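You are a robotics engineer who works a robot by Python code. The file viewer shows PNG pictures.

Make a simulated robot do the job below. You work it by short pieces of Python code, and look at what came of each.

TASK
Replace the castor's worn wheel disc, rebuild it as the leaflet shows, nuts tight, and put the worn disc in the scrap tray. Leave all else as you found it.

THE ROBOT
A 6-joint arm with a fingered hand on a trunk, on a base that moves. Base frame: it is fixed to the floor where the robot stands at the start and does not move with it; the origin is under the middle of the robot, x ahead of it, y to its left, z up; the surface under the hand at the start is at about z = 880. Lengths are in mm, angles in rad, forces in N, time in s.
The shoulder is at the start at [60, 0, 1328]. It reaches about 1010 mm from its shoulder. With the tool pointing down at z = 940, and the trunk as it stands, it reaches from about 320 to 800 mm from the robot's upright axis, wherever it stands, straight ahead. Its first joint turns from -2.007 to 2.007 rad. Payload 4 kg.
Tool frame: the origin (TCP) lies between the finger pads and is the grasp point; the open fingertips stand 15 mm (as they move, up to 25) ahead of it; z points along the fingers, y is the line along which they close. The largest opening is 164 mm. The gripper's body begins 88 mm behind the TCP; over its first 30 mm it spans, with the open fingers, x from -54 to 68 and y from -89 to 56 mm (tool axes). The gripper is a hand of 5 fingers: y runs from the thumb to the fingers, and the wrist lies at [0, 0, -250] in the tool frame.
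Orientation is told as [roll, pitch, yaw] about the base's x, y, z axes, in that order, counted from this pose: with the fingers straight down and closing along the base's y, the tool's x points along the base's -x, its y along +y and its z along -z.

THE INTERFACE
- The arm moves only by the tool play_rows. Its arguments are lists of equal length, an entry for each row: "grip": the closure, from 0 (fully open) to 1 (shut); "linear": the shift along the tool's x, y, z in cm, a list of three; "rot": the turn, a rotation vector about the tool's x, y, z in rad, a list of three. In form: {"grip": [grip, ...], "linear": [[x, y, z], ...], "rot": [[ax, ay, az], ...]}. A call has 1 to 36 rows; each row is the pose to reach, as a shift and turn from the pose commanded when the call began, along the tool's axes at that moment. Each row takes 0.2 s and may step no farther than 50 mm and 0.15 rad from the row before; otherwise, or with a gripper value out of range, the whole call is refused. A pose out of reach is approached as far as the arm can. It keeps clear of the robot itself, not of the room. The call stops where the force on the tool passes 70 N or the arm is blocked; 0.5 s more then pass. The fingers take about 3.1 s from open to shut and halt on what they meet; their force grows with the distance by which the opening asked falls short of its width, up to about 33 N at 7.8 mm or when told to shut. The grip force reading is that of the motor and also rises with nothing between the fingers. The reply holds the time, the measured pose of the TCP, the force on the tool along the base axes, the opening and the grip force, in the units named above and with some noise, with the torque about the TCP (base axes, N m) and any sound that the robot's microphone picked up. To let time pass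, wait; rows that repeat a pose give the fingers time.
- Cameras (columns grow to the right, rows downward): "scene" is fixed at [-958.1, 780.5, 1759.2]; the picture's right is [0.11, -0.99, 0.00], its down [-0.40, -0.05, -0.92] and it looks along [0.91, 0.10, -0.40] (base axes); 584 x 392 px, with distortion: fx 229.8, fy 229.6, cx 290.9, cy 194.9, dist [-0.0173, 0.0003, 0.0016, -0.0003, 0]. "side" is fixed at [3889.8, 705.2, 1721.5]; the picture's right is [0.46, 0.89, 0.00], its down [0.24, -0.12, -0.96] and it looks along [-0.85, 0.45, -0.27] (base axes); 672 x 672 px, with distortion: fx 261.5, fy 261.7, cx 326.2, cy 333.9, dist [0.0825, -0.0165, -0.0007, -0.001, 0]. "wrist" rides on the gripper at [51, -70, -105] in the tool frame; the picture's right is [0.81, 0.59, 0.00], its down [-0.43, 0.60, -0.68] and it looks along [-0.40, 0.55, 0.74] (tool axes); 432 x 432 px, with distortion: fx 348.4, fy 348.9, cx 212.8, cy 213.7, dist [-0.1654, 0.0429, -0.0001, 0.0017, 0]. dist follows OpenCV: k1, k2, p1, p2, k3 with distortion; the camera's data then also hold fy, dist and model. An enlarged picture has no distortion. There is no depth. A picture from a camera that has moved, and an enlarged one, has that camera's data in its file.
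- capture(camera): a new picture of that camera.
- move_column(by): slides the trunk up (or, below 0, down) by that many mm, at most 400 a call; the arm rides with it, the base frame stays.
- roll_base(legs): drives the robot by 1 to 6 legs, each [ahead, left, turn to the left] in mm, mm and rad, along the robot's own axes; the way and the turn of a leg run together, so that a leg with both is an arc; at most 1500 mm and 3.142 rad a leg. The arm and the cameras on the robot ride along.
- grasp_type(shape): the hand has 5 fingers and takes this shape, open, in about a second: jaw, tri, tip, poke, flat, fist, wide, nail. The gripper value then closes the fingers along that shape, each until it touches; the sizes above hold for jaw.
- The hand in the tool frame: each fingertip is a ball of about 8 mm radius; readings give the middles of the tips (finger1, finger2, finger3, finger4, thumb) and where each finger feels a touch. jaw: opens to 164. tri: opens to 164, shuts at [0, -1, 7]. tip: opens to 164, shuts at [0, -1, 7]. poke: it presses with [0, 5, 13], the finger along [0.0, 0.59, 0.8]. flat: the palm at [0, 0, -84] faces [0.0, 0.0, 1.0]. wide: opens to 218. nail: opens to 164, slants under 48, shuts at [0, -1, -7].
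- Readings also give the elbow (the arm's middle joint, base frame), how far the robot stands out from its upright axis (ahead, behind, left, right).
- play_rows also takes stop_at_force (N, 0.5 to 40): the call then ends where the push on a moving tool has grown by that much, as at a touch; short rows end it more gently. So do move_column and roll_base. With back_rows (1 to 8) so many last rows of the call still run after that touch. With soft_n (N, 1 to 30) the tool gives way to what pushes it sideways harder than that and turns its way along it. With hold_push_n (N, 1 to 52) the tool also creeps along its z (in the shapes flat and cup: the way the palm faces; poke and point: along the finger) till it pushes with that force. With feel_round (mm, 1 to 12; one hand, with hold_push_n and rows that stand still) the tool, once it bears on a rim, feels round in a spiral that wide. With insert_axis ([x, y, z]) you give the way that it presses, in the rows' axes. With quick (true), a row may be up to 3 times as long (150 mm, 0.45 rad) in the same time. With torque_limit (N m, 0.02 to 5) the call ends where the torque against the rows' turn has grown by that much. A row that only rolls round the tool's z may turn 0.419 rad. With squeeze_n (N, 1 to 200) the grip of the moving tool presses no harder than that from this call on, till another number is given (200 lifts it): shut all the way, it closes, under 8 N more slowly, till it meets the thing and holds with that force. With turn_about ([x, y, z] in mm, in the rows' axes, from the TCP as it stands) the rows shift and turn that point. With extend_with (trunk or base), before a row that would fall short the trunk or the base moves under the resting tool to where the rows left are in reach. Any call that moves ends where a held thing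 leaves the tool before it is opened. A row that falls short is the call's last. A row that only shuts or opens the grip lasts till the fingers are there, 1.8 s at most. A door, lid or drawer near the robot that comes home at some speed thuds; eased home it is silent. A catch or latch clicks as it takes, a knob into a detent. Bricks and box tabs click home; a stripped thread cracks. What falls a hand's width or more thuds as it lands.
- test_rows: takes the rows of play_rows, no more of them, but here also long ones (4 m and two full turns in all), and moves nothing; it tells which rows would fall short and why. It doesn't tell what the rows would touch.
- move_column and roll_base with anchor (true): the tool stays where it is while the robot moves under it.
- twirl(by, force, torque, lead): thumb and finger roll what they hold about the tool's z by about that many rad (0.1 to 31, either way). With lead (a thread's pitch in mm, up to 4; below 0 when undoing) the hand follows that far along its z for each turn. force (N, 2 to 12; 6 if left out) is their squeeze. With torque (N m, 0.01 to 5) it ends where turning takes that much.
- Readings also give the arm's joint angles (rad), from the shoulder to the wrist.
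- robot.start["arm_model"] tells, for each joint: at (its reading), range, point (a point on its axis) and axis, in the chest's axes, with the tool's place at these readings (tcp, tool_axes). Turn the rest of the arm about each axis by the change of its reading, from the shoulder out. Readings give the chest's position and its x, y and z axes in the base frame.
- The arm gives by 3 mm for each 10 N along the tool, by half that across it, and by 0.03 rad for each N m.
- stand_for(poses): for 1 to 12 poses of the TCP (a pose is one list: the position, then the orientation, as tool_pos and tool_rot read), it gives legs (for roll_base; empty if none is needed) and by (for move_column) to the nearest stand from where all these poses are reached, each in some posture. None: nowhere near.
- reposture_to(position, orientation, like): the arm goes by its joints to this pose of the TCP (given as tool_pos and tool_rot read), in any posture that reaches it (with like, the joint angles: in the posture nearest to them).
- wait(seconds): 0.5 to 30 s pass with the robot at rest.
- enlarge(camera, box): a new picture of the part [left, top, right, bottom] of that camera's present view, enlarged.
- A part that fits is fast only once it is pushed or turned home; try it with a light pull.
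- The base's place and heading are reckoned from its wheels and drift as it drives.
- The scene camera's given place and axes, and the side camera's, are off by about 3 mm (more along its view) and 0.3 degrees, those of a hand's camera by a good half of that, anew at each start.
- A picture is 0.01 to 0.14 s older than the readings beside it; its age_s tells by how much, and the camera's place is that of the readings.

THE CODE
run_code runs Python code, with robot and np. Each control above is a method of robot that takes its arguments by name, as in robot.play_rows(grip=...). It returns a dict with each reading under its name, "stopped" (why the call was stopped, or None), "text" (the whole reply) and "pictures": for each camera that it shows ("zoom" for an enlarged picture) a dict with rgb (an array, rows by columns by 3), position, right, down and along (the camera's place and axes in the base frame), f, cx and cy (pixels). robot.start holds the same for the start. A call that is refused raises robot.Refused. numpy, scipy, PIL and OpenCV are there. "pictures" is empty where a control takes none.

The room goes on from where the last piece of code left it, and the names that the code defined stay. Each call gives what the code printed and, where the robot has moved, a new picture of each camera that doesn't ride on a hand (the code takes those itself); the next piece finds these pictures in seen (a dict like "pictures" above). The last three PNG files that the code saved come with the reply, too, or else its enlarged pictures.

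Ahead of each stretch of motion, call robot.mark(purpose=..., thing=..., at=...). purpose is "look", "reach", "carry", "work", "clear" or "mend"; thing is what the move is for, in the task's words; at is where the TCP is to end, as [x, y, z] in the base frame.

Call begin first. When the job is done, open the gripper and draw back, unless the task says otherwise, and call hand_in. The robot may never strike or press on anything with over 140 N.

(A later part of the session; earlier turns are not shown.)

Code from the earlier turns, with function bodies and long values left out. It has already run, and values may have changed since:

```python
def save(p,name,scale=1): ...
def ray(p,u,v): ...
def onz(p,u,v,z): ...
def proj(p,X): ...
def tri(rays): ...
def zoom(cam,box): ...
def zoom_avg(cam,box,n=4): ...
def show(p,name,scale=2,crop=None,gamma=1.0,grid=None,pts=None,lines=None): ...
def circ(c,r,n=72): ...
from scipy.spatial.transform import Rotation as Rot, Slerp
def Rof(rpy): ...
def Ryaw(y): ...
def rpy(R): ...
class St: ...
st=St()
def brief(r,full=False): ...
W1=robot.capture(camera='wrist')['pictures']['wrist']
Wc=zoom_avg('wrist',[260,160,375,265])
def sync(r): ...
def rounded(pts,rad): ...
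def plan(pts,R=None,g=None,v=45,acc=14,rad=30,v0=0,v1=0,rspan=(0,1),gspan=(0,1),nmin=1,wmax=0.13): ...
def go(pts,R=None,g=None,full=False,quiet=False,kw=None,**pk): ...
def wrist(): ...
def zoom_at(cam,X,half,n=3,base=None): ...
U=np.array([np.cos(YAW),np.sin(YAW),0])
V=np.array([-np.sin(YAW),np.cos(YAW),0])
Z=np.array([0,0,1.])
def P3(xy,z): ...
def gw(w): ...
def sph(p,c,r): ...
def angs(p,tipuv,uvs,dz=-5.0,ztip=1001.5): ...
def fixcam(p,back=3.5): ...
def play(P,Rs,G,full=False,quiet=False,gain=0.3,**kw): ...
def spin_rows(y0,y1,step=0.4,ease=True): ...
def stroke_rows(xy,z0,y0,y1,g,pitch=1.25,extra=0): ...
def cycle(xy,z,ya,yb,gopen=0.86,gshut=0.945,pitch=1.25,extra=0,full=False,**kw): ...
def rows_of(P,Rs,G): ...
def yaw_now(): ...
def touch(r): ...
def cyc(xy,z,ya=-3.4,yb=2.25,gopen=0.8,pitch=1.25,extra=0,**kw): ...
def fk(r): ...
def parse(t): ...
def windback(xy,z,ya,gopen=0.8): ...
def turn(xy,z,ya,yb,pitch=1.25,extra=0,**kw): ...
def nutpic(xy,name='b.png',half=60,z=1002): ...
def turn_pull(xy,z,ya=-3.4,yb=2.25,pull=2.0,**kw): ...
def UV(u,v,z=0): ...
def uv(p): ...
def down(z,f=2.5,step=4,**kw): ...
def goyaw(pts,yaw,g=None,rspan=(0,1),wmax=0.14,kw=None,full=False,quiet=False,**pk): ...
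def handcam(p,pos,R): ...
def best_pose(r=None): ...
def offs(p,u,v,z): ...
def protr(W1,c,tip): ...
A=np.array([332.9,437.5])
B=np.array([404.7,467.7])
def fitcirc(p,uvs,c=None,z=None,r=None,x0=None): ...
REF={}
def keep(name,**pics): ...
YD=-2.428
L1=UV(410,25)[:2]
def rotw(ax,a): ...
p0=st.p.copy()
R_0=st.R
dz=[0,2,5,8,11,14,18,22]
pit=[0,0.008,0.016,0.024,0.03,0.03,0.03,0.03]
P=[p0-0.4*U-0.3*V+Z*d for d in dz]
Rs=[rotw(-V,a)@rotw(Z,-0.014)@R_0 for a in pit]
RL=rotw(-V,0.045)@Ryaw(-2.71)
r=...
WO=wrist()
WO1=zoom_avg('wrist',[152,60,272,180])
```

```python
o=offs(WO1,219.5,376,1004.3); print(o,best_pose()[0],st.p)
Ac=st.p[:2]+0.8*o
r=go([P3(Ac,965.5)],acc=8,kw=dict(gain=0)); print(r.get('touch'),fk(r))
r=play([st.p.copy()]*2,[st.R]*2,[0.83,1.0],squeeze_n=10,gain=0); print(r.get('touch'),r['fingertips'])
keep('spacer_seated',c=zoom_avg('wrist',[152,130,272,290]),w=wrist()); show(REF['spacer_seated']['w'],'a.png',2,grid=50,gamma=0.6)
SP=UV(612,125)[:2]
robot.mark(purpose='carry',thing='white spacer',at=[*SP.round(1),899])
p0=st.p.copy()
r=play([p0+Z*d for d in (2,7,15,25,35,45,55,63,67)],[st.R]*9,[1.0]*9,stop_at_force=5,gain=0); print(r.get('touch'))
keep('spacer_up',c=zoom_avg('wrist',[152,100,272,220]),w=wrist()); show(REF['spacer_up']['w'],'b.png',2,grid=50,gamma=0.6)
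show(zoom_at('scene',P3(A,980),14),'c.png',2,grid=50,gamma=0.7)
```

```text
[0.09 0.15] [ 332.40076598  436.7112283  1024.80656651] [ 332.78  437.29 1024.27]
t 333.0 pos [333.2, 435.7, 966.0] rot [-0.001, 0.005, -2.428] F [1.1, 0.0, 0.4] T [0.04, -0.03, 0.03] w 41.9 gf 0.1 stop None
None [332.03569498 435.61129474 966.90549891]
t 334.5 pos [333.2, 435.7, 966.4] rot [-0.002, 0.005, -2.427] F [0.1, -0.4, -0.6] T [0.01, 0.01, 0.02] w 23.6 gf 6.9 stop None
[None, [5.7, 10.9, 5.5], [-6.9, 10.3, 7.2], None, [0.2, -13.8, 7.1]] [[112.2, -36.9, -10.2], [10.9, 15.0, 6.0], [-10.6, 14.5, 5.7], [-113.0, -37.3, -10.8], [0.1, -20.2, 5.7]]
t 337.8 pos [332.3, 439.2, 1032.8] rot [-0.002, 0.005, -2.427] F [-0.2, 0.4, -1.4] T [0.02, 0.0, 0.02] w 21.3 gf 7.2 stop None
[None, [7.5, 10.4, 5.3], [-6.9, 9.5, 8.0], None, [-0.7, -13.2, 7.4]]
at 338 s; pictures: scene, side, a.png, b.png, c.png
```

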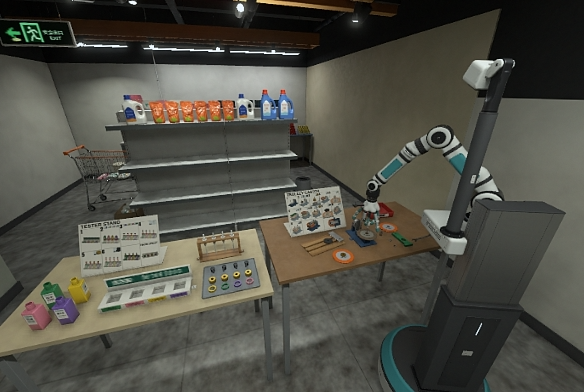

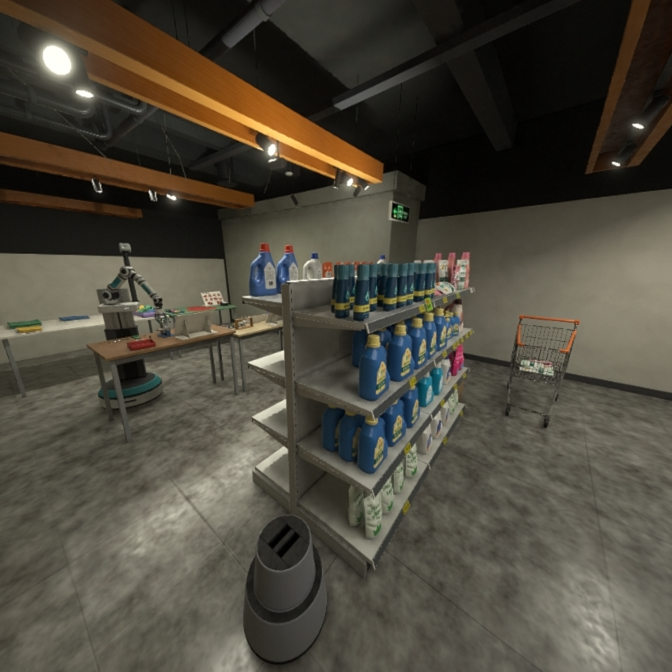

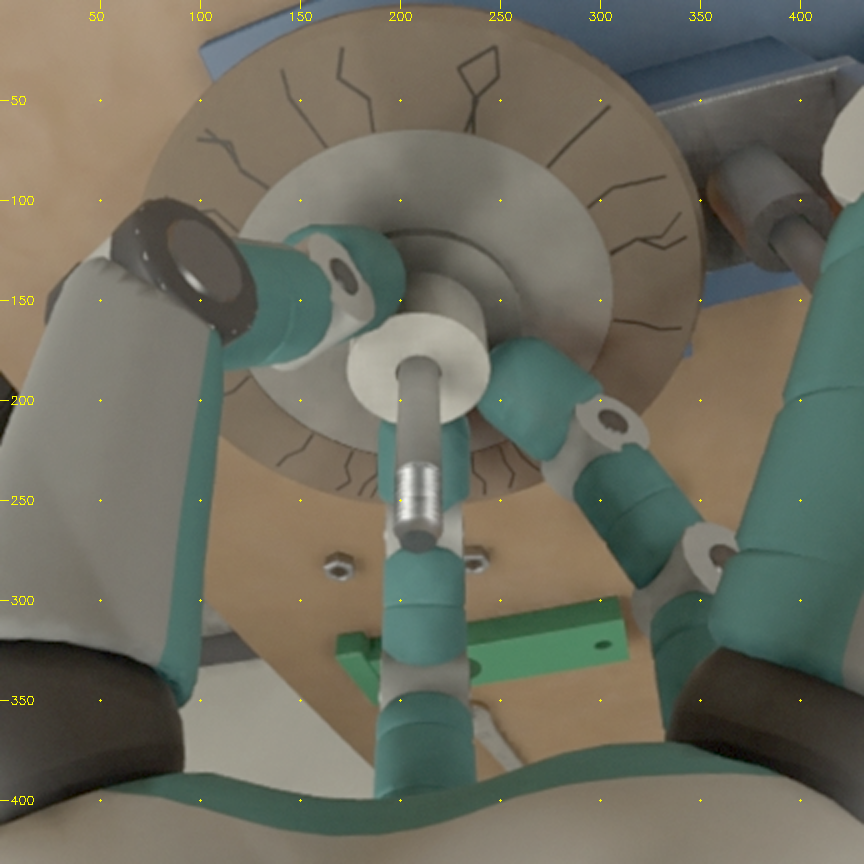

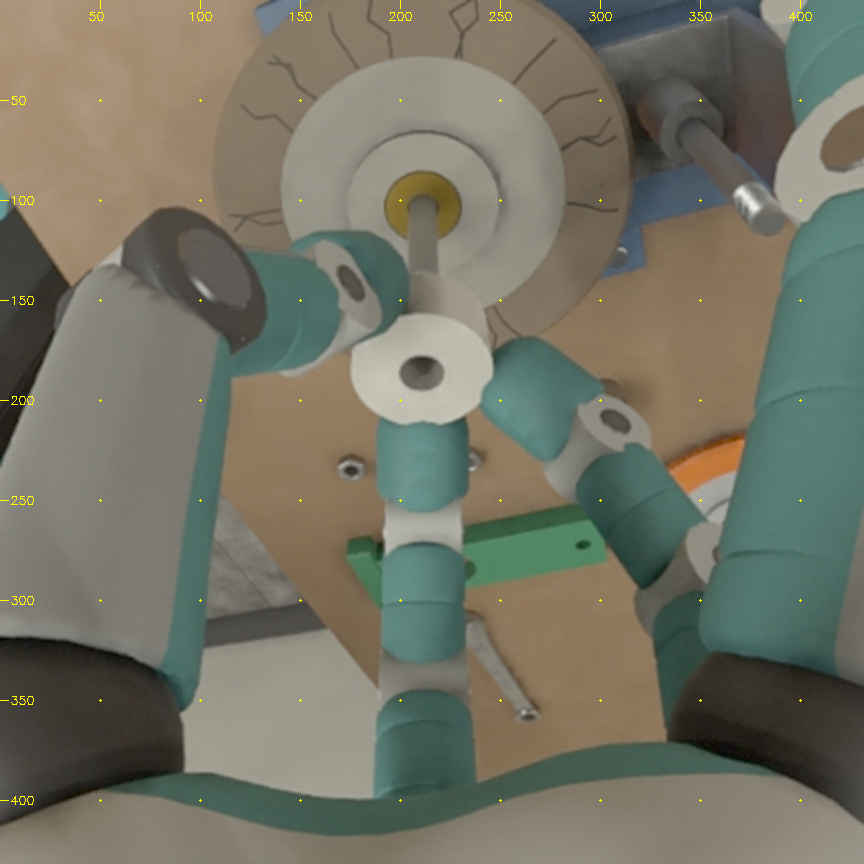

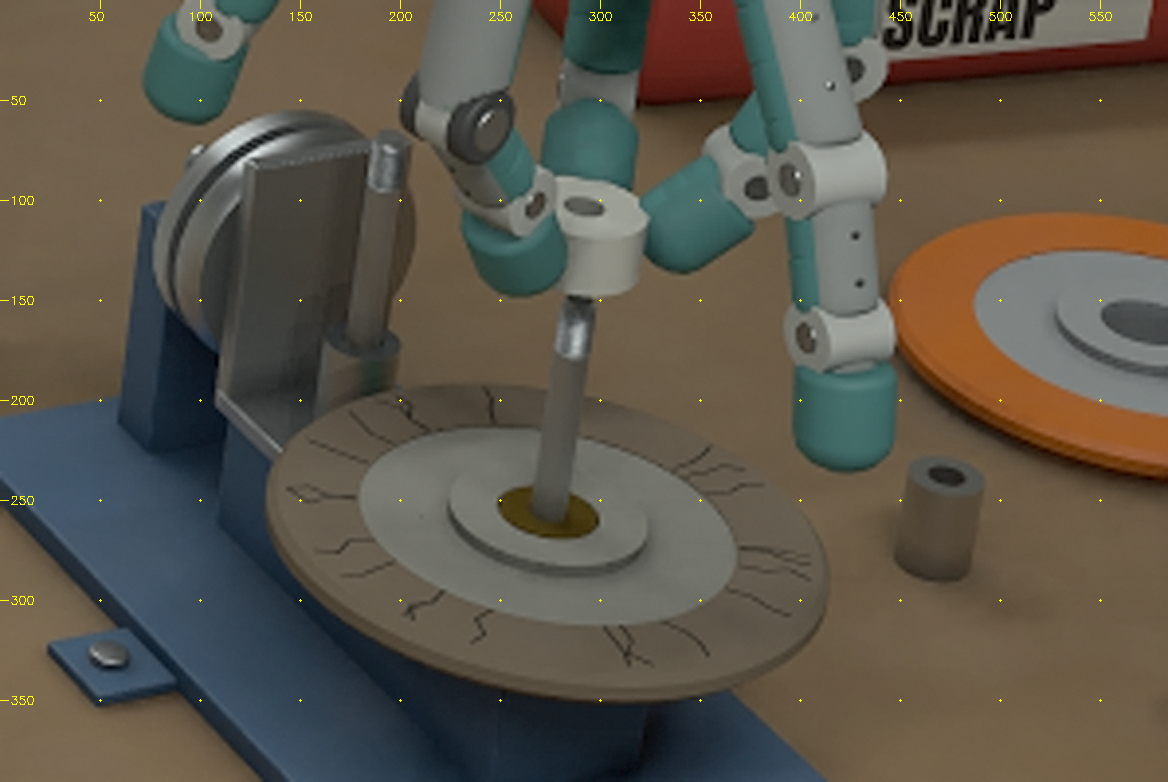

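```python
r=goyaw([P3(st.p,1056),P3(SP,1052),P3(SP,908)],-2.85,rad=[15,65],v=38,acc=9,v1=3,rspan=(0.15,0.85)); print(r.get('touch'))
r=down(892,2.5,2.5); print(r.get('touch'),fk(r),st.p)
keep('spacer_rest',w=wrist())
show(zoom_at('scene',P3(SP,900),16),'b.png',2,grid=50,gamma=0.7)
robot.mark(purpose='clear',thing='white spacer',at=[*SP.round(1),960])
r=play([st.p.copy()],[st.R],[gw(40)],gain=0)
keep('spacer_rest_open',w=wrist()); show(REF['spacer_rest_open']['w'],'a.png',2,grid=50,gamma=0.6)
```

```text
t 340.8 pos [513.6, 354.9, 910.3] rot [-0.002, 0.003, -2.851] F [-0.4, 0.5, -0.3] T [0.0, -0.03, 0.04] w 22.5 gf 9.9 stop None
[None, [7.4, 10.6, 6.7], [-6.6, 9.9, 5.7], None, [0.3, -14.3, 6.6]]
t 342.9 pos [514.4, 354.6, 896.0] rot [-0.002, 0.003, -2.851] F [0.4, 1.1, 0.6] T [-0.01, -0.03, 0.01] w 23.3 gf 9.9 stop stopped in row 7: the force on the tool changed by as much as was asked; the commanded pose now lies on the row's line, as far along as the tool got
[None, [6.4, 11.0, 5.7], [-6.7, 10.5, 6.7], None, [-0.5, -13.7, 5.7]] [513.03614222 354.01207544 898.28807012] [515.01203554 353.45664974 896.        ]
t 344.4 pos [514.4, 354.6, 895.9] rot [-0.002, 0.003, -2.851] F [-0.4, -0.5, 0.2] T [-0.03, -0.03, -0.04] w 40.2 gf 0.0 stop None
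at 344 s; pictures: scene, side, b.png, a.png
```

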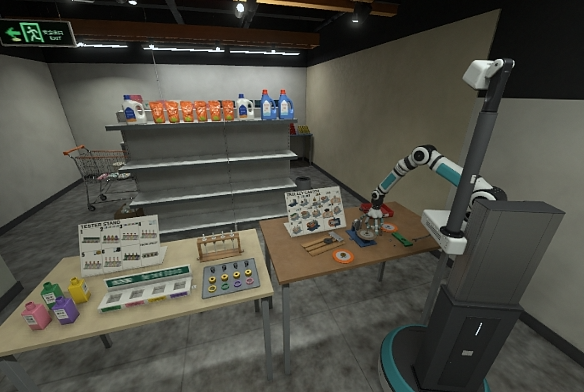

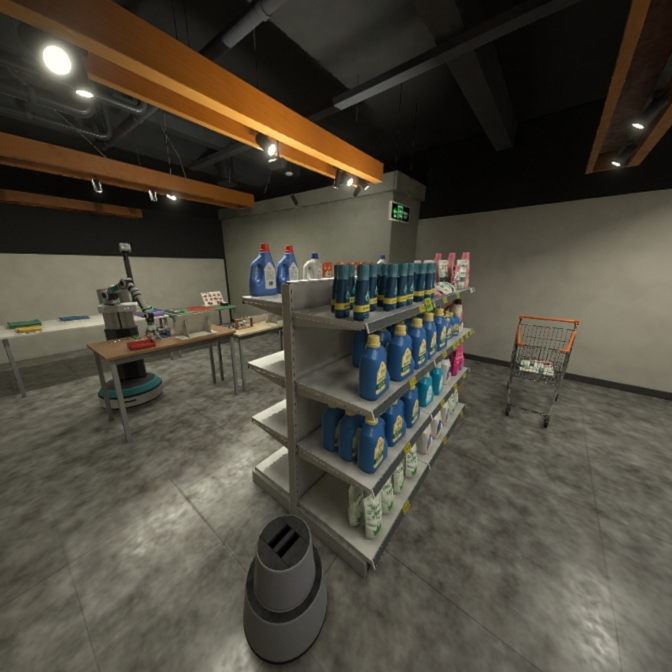

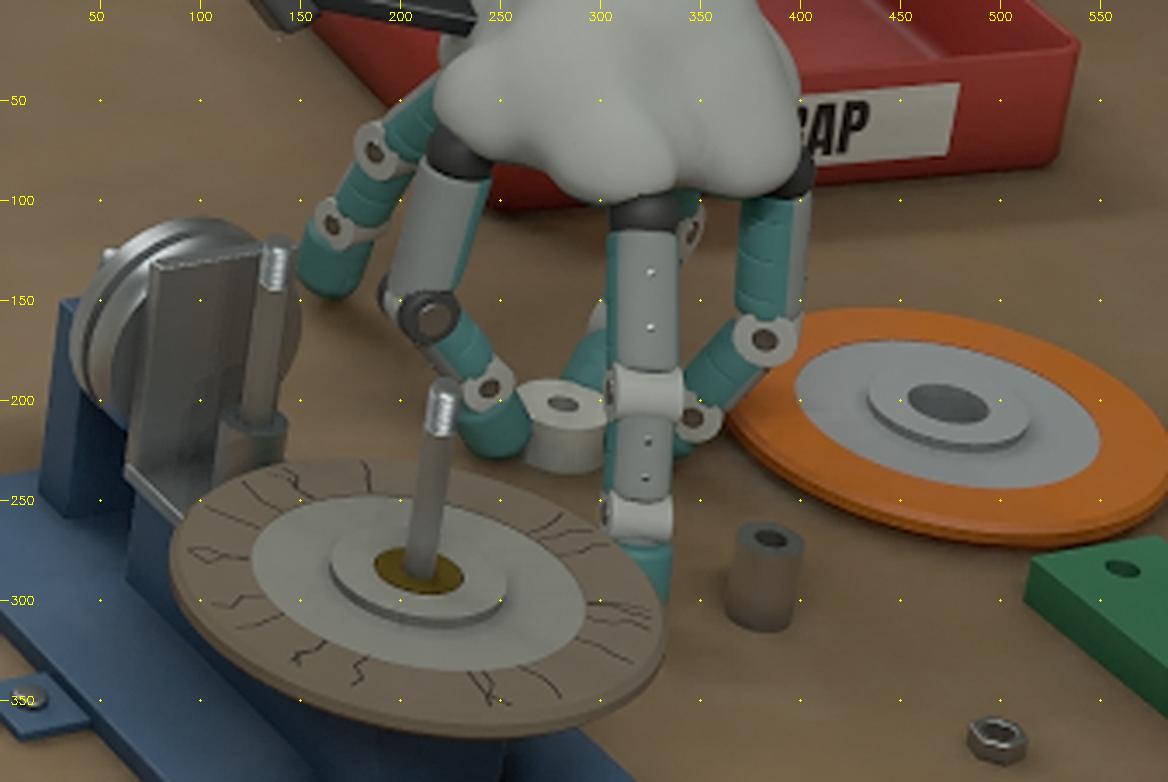

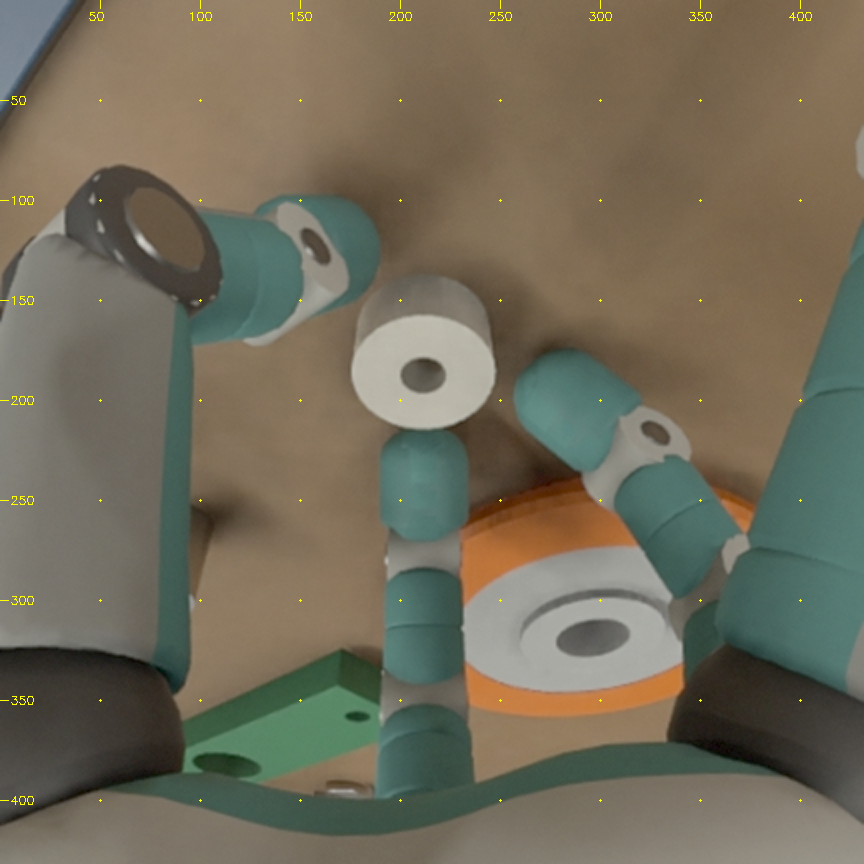

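```python
ST=zoom_avg('scene',[355,195,400,225]); show(ST,'a.png',2,grid=50,gamma=0.7)
W1f=fixcam(W1)
for z in (915,920,925):
    print(z,[uv(onz(W1f,*q,z)) for q in [(172,255),(274,304),(113,308)]])
print([uv(onz(W1f,*q,879)) for q in [(176,233),(271,281)]])
print('spare',fitcirc(fixcam(Wc),[(91.5,245),(140,175),(230,143),(290,158),(324,210),(290,272),(180,310),(120,292)],z=889))
```

```text
915 [array([ 722.1, -123.8]), array([746.6,  70.7]), array([ 895.3, -148.1])]
920 [array([ 716.7, -126.1]), array([740.8,  65.3]), array([ 887.1, -150. ])]
925 [array([ 711.3, -128.3]), array([734.9,  59.9]), array([ 878.9, -151.8])]
[array([ 715.5, -124.1]), array([736.3,  61.8])]
spare (array([529.22, 244.27]), 889.0, 41.7, 1.13)
at 344 s; pictures: a.png
```

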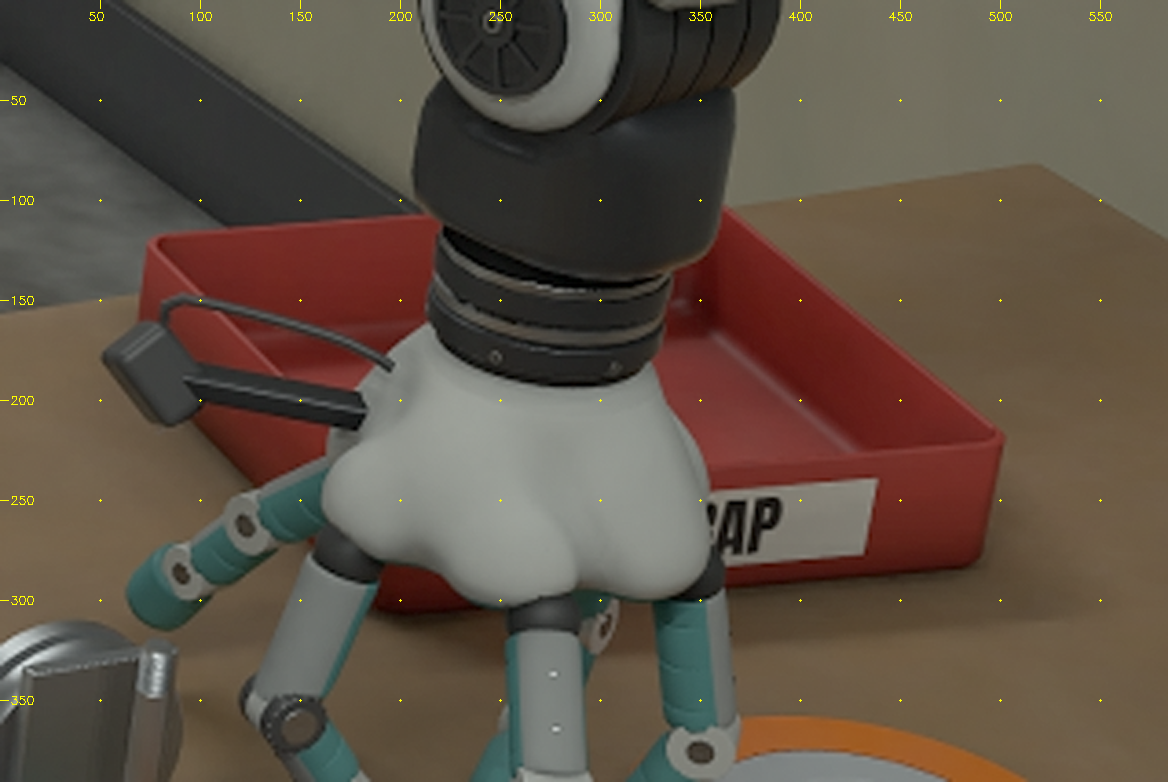

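```python
robot.mark(purpose='reach',thing='worn wheel disc',at=[*A,947.5])
r=goyaw([P3(st.p,1050),P3(A,1058),P3(A,1036)],YD,g=0.1,rad=[65,20],gspan=(0.2,0.3),rspan=(0.2,0.9),v=36,acc=9)
r=robot.grasp_type(shape='jaw'); st.last=r; st.g=0; brief(r)
WP_=wrist(); show(fixcam(WP_),'a.png',2,grid=50,gamma=0.6,pts=[P3(A,1004.3),P3(B,1004.3)])
WP1=zoom_avg('wrist',[152,50,272,170]); show(WP1,'b.png',2,grid=50,gamma=0.6)
ST=zoom_avg('scene',[355,195,400,225]); show(ST,'c.png',2,grid=50,gamma=0.7)
```

```text
t 347.6 pos [332.8, 438.5, 1035.5] rot [0.001, 0.0, -2.425] F [0.1, 0.9, -1.0] T [-0.02, -0.01, 0.01] w 145.5 gf 0.1 stop None
t 348.5 pos [332.9, 438.6, 1035.8] rot [-0.001, 0.0, -2.425] F [-0.2, -0.3, -0.3] T [-0.01, 0.01, 0.04] w 163.8 gf 0.0 stop None
at 348 s; pictures: scene, side, a.png, b.png, c.png
```

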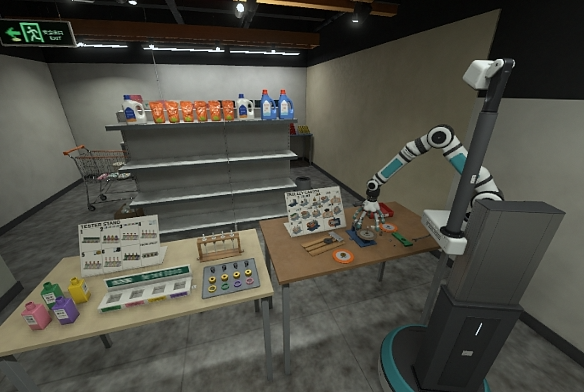

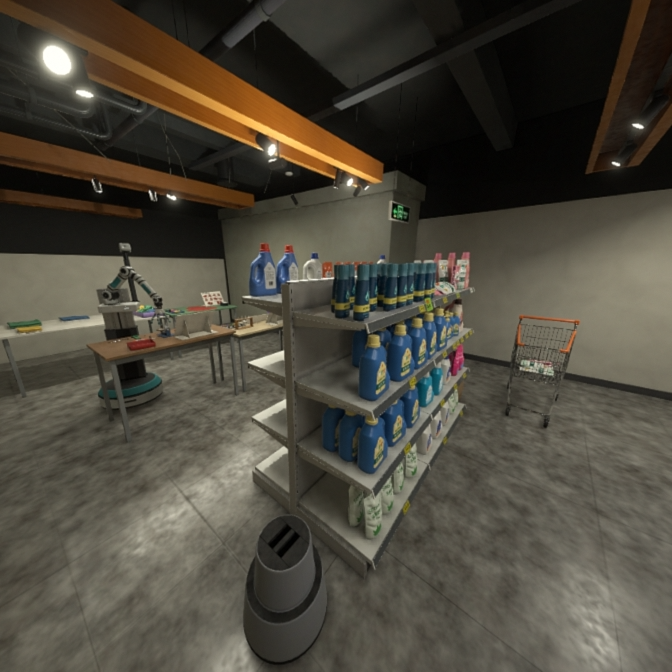

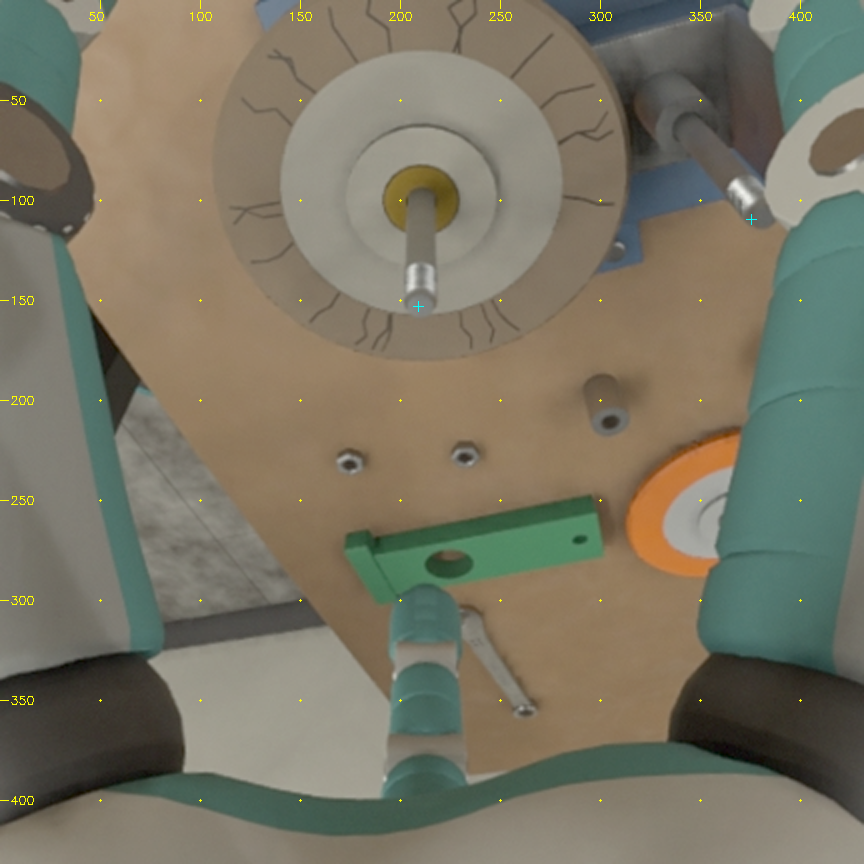

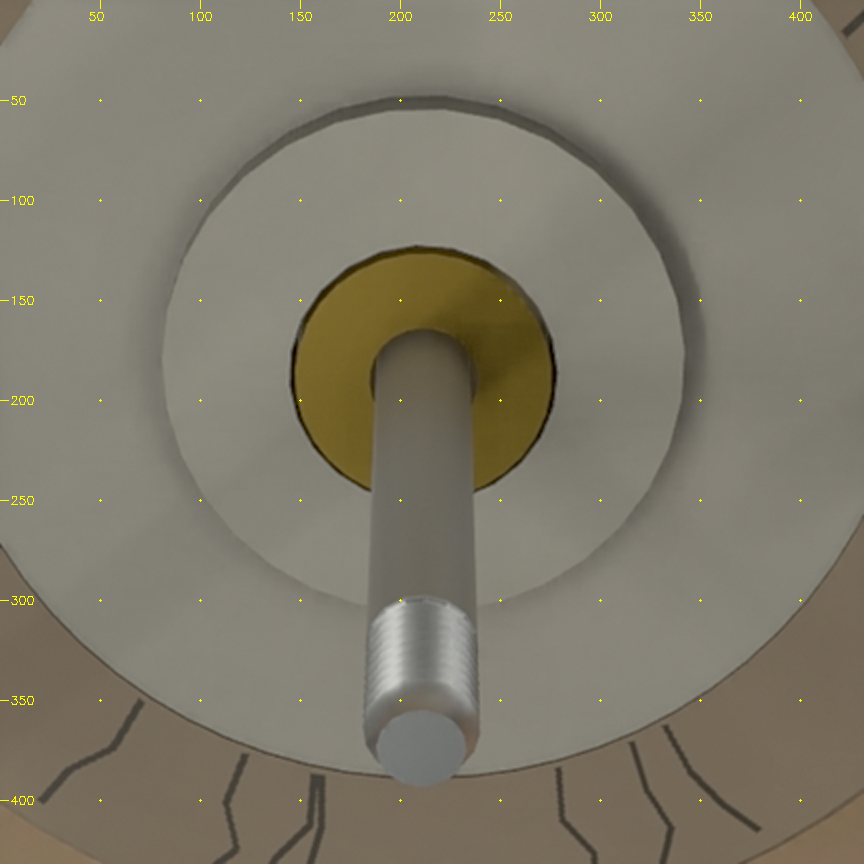

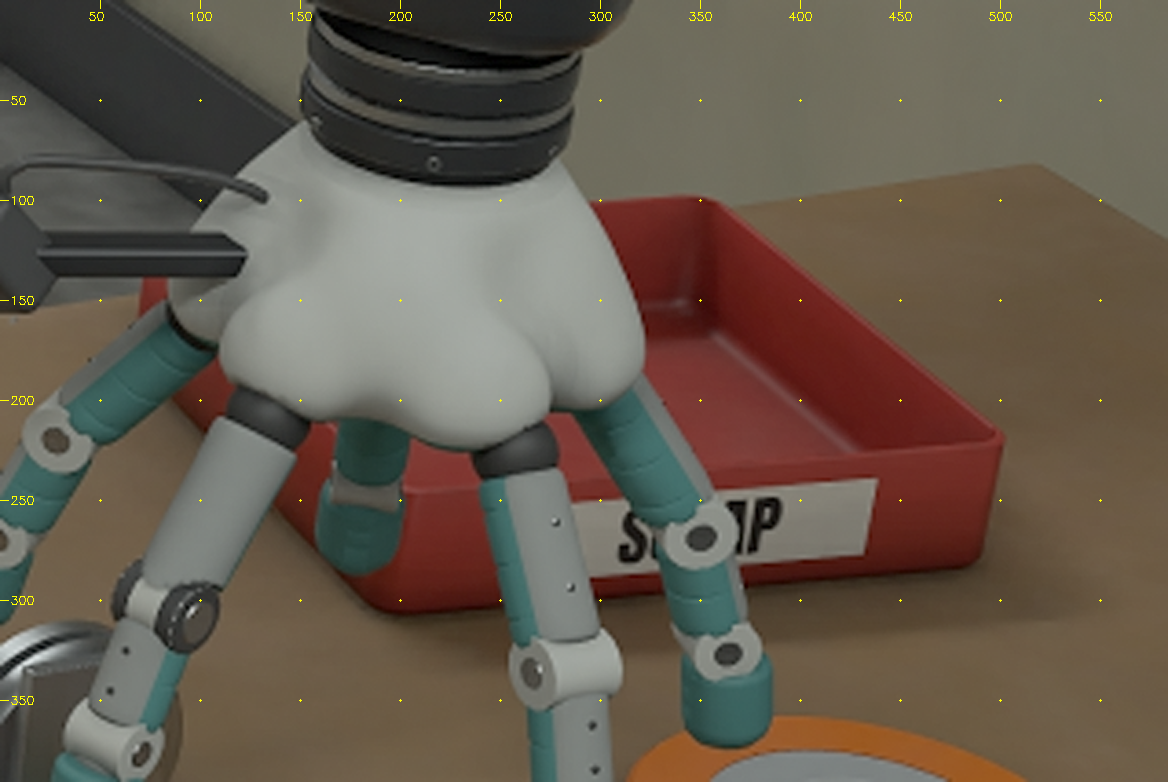

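```python
o=offs(WP1,210.5,374,1004.3); print(o,best_pose()[0],st.p)
F1=fixcam(WP1); a=onz(F1,210.5,374,1004.3)
print('bore',fitcirc(F1,[(145,188),(160,146),(211,122),(262,145),(278.5,187),(262,229),(162,231)],z=945.3),'barrel',fitcirc(F1,[(147.5,188),(163,148),(211,125),(259,147),(276,187),(260,227),(163,229)],z=945.3),a)
Ac=st.p[:2]+0.8*o
r=go([P3(Ac,947.3)],g=gw(140),gspan=(0,0.3),acc=8,kw=dict(gain=0)); print(r.get('touch'),fk(r))
r=play([st.p.copy()]*2,[st.R]*2,[gw(124),1.0],squeeze_n=12,gain=0); print(r.get('touch'),r['fingertips'])
keep('ldisc_seated',c=zoom_avg('wrist',[152,130,272,250]),w=wrist()); show(REF['ldisc_seated']['w'],'a.png',2,grid=50,gamma=0.6)
show(zoom_at('scene',P3(A,960),16),'c.png',2,grid=50,gamma=0.7)
```

```text
[-1.1  -1.56] [ 332.89689425  438.73385736 1035.84494722] [ 332.87  437.8  1035.85]
bore (array([333.48, 437.3 ]), 945.3, 11.7, 0.11) barrel (array([333.46, 437.22]), 945.3, 11.21, 0.15) [ 333.50934482  437.29787881 1004.3       ]
t 350.4 pos [332.8, 436.6, 945.5] rot [-0.001, 0.0, -2.425] F [0.3, -0.6, 0.1] T [0.0, -0.02, -0.01] w 137.7 gf 0.0 stop None
None [331.11751742 436.9206216  947.45899414]
t 352.2 pos [332.8, 436.9, 945.4] rot [-0.001, 0.0, -2.425] F [0.4, -0.9, 0.4] T [0.02, 0.02, -0.02] w 117.7 gf 11.7 stop None
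[[59.5, -19.0, 5.3], [36.9, 48.1, 6.6], [-35.7, 49.1, 6.3], [-58.7, -19.7, 5.7], [-1.1, -62.9, 7.1]] [[63.9, -20.9, 5.8], [39.0, 54.0, 6.9], [-39.3, 54.0, 6.3], [-64.2, -21.3, 6.2], [-1.0, -68.1, 6.6]]
at 352 s; pictures: scene, side, a.png, c.png
```

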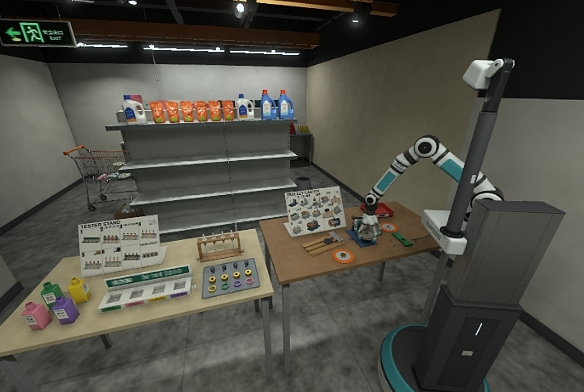

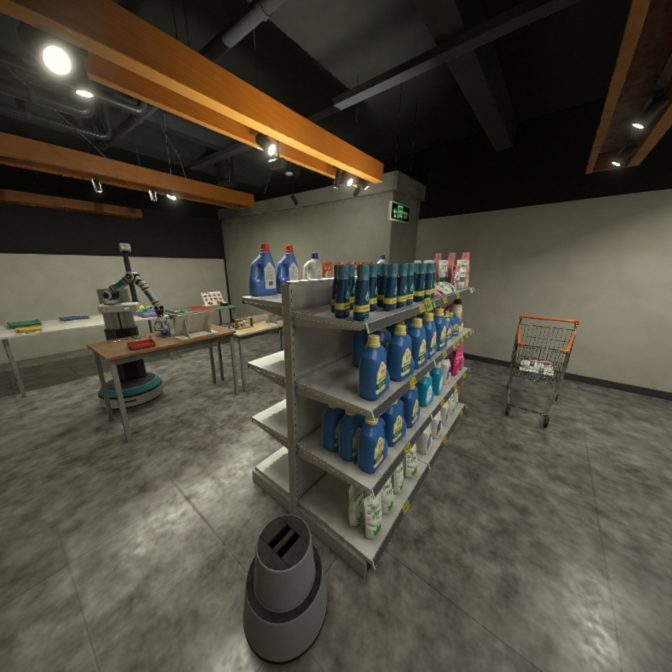

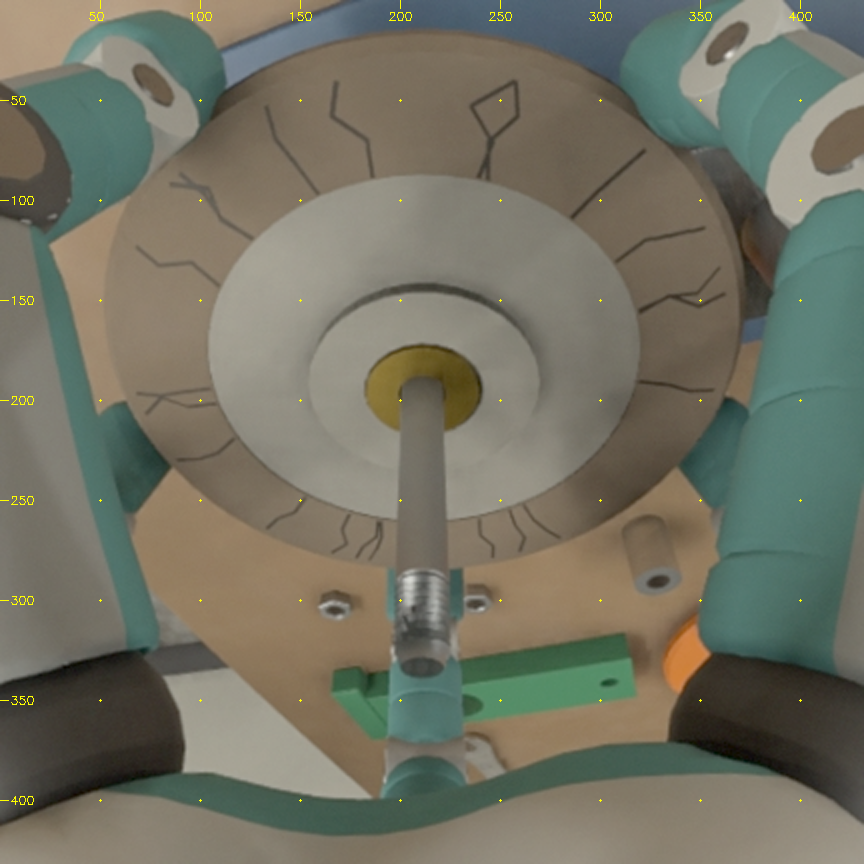

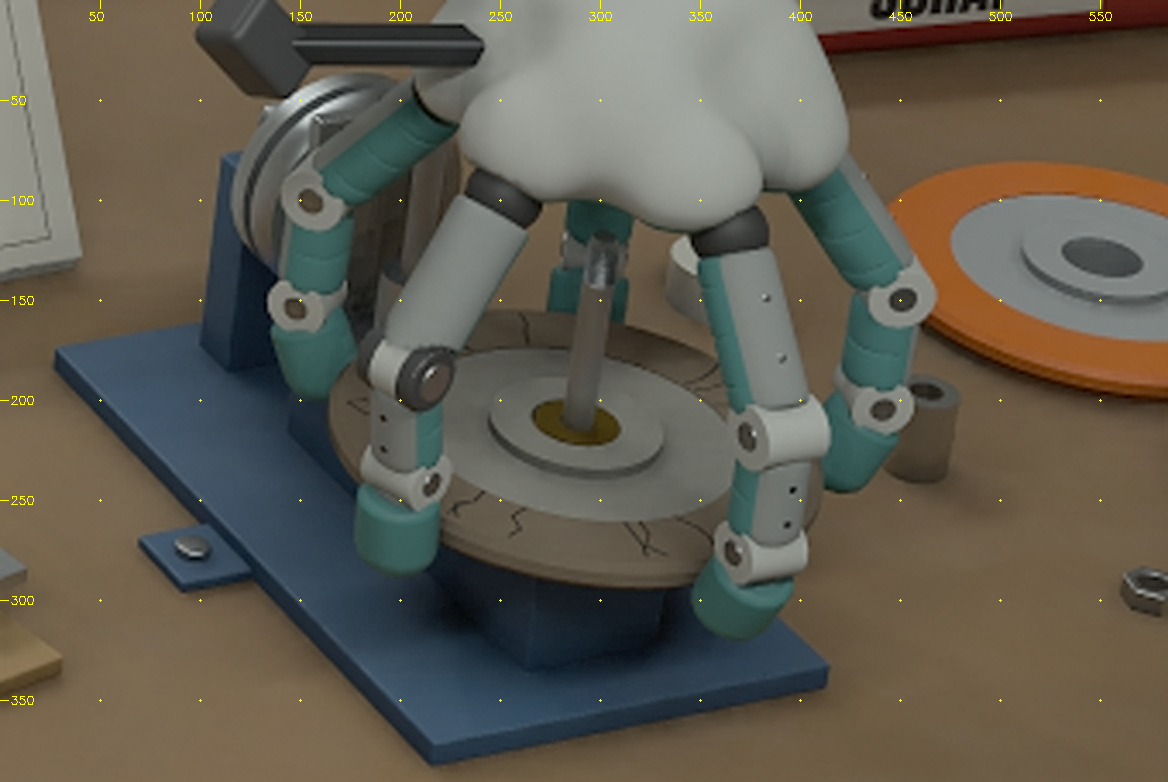

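```python
import inspect
print(st.p, yaw_now(), st.g)
print(list(REF.keys()))
```

```text
[331.99  436.552 947.3  ] -2.4271000000209995 1.0
['plate_seated', 'plate_up', 'plate_rest', 'plate_rest_open', 'washer_seated', 'washer_up', 'washer_rest', 'washer_rest_open', 'sleeve_seated', 'sleeve_up', 'sleeve_rest', 'sleeve_rest_open', 'udisc_seated', 'udisc_up', 'udisc_rest', 'udisc_rest_open', 'lever_seated', 'lever_mid', 'lever_up', 'lever_rest', 'lever_rest_open', 'spacer_seated', 'spacer_up', 'spacer_rest', 'spacer_rest_open', 'ldisc_seated']
at 352 s; pictures: none, as the robot has not moved
```

```python
robot.mark(purpose='carry',thing='worn wheel disc',at=[763.7,275.1,905])
p0=st.p.copy()
P=[P3(p0,z) for z in [949,951.5,954.5,958,962,966,970]]
r=play(P,[st.R]*len(P),[1.0]*len(P),stop_at_force=12,full=True)
W=wrist(); keep('ldisc_mid',w=W)
show(W,'a.png',2,gamma=0.7)
show(REF['ldisc_seated']['w'],'b.png',2,gamma=0.7)
```

```text
t: 354.0
tool_pos: [331.9, 435.9, 970.8]
tool_rot: [-0.001, 0.002, -2.425]
ft_force: [0.3, -0.4, -1.2]
ft_torque: [0.03, 0.01, 0.0]
width: 117.1
grasp_force: 11.5
shape: jaw
fingertips: [[63.9, -20.9, 5.8], [39.0, 54.0, 6.9], [-39.3, 54.0, 6.3], [-64.2, -21.3, 6.2], [-1.0, -68.1, 6.6]]
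touch: [[58.5, -20.4, 5.8], [36.0, 48.5, 7.9], [-36.4, 49.4, 5.8], [-58.5, -19.9, 6.4], [-0.4, -63.0, 7.9]]
joint angles: [-1.012, 0.773, 0.0, 1.847, 0.003, 0.517, 1.862]
elbow: [205.9, 232.2, 1552.0]
joints allow a turn about the tool's z of: [1.047, -4.887]
trunk travel left (down, up): [-856.0, 134.0]
robot x, y, heading: [2.8, -1.3, 0.004]
stands out: [420.0, 308.0, 553.0, 308.0]
chest position: [0.7, 4.1, 1328.1]
chest axes: [[1.0, 0.0, -0.0008], [0.0, 1.0, -0.0027], [0.0008, 0.0027, 1.0]]
at 354 s; pictures: scene, side, a.png, b.png
```

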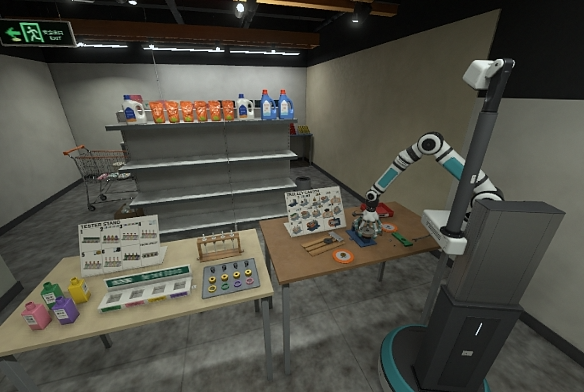

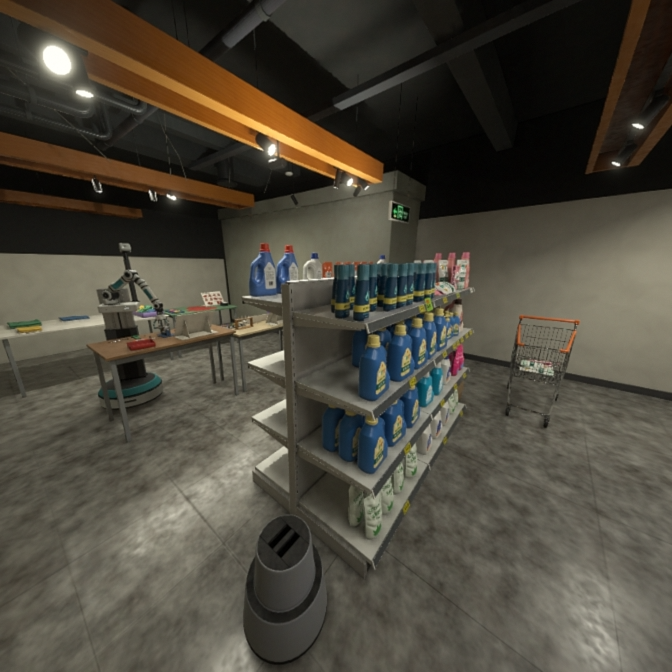

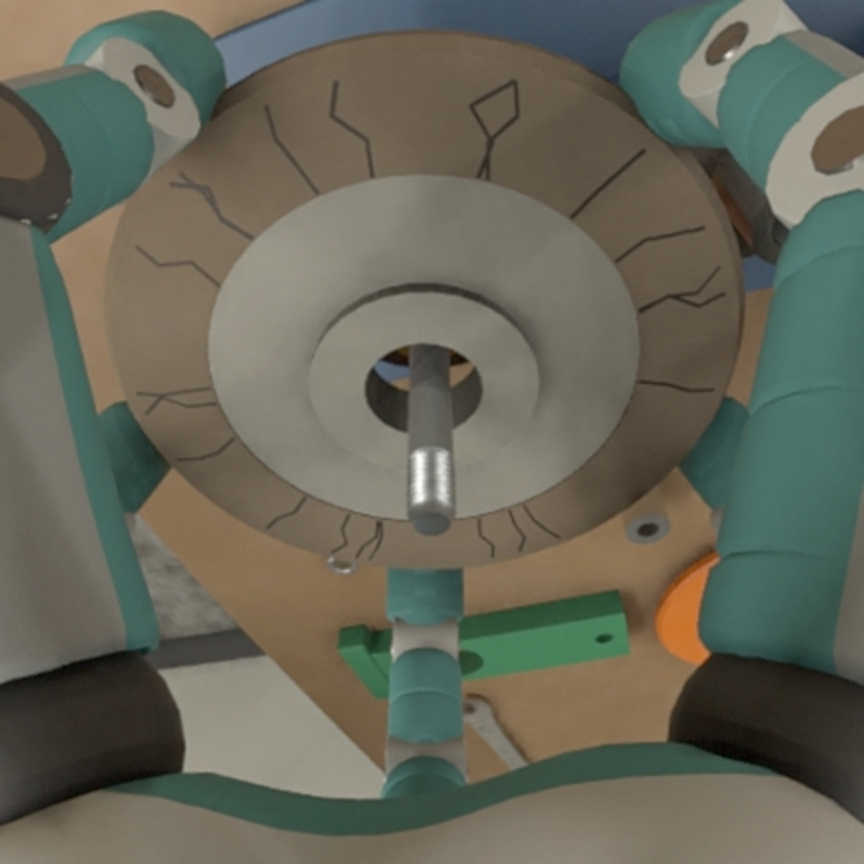

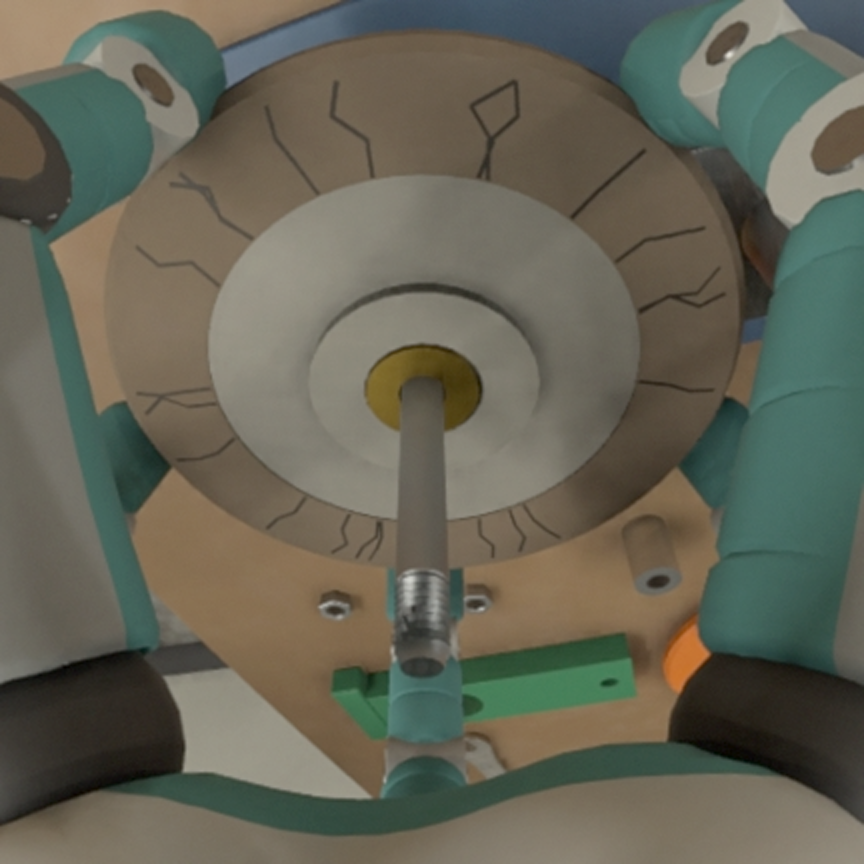

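```python
TC=np.array([763.7,275.1]); az=np.arctan2(TC[1],TC[0]-60)
rad_=np.array([np.cos(az),np.sin(az),0]); tang=np.array([-np.sin(az),np.cos(az),0])
def Rtilt(yaw,t): return Rot.from_rotvec(-tang*t).as_matrix()@Ryaw(yaw)
print('tool z with tilt', Rtilt(-1.932,0.09)[:,2], az)
for t in [0.0,0.05,0.07,0.09,0.12]:
  for back in [4]:
    R=Rtilt(-1.932,t); q=P3(TC,0)-back*rad_
    P=[P3(st.p,1040),P3(q,1000)-25*rad_,P3(q,945),P3(q,900)]
    rr=robot.test_rows(**rows_of(P,[st.R,R,R,R],[1]*4))
    print(t,back,rr['text'][:400])
p=zoom_at('scene',P3(TC,900),22); show(p,'a.png',2,gamma=0.8,pts=[P3(TC,922)])
p=zoom_at('side',P3(TC,900),25); show(p,'b.png',1,gamma=0.8,pts=[P3(TC,922)])
```

```text
tool z with tilt [ 0.08370928  0.03272477 -0.99595273] 0.3726661956335511
0.0 4 would fall short: row 4 (row 4: the arm is stretched; short by 41.0 mm and 0.0 rad; the last pose is in reach with the trunk moved by -50.0 mm; with extend_with the robot looks for a place from which the rows are in reach)
fingertips at the last pose, as now bent (base frame): [[763.0, 341.0, 894.0], [824.0, 291.0, 893.0], [796.0, 218.0, 894.0], [717.0, 221.0, 894.0], [696.0, 298.0, 893.0]]
0.05 4 every row is in reach
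fingertips at the last pose, as now bent (base frame): [[763.0, 341.0, 896.0], [824.0, 291.0, 896.0], [797.0, 218.0, 895.0], [718.0, 221.0, 891.0], [697.0, 298.0, 891.0]]
0.07 4 every row is in reach
fingertips at the last pose, as now bent (base frame): [[763.0, 341.0, 896.0], [824.0, 291.0, 898.0], [797.0, 218.0, 895.0], [718.0, 221.0, 890.0], [697.0, 298.0, 890.0]]
0.09 4 every row is in reach
fingertips at the last pose, as now bent (base frame): [[763.0, 341.0, 897.0], [824.0, 291.0, 899.0], [797.0, 218.0, 895.0], [718.0, 221.0, 889.0], [697.0, 298.0, 889.0]]
0.12 4 every row is in reach
fingertips at the last pose, as now bent (base frame): [[763.0, 341.0, 897.0], [824.0, 291.0, 901.0], [797.0, 218.0, 896.0], [719.0, 221.0, 887.0], [697.0, 298.0, 887.0]]
at 354 s; pictures: scene, side, a.png, b.png
```

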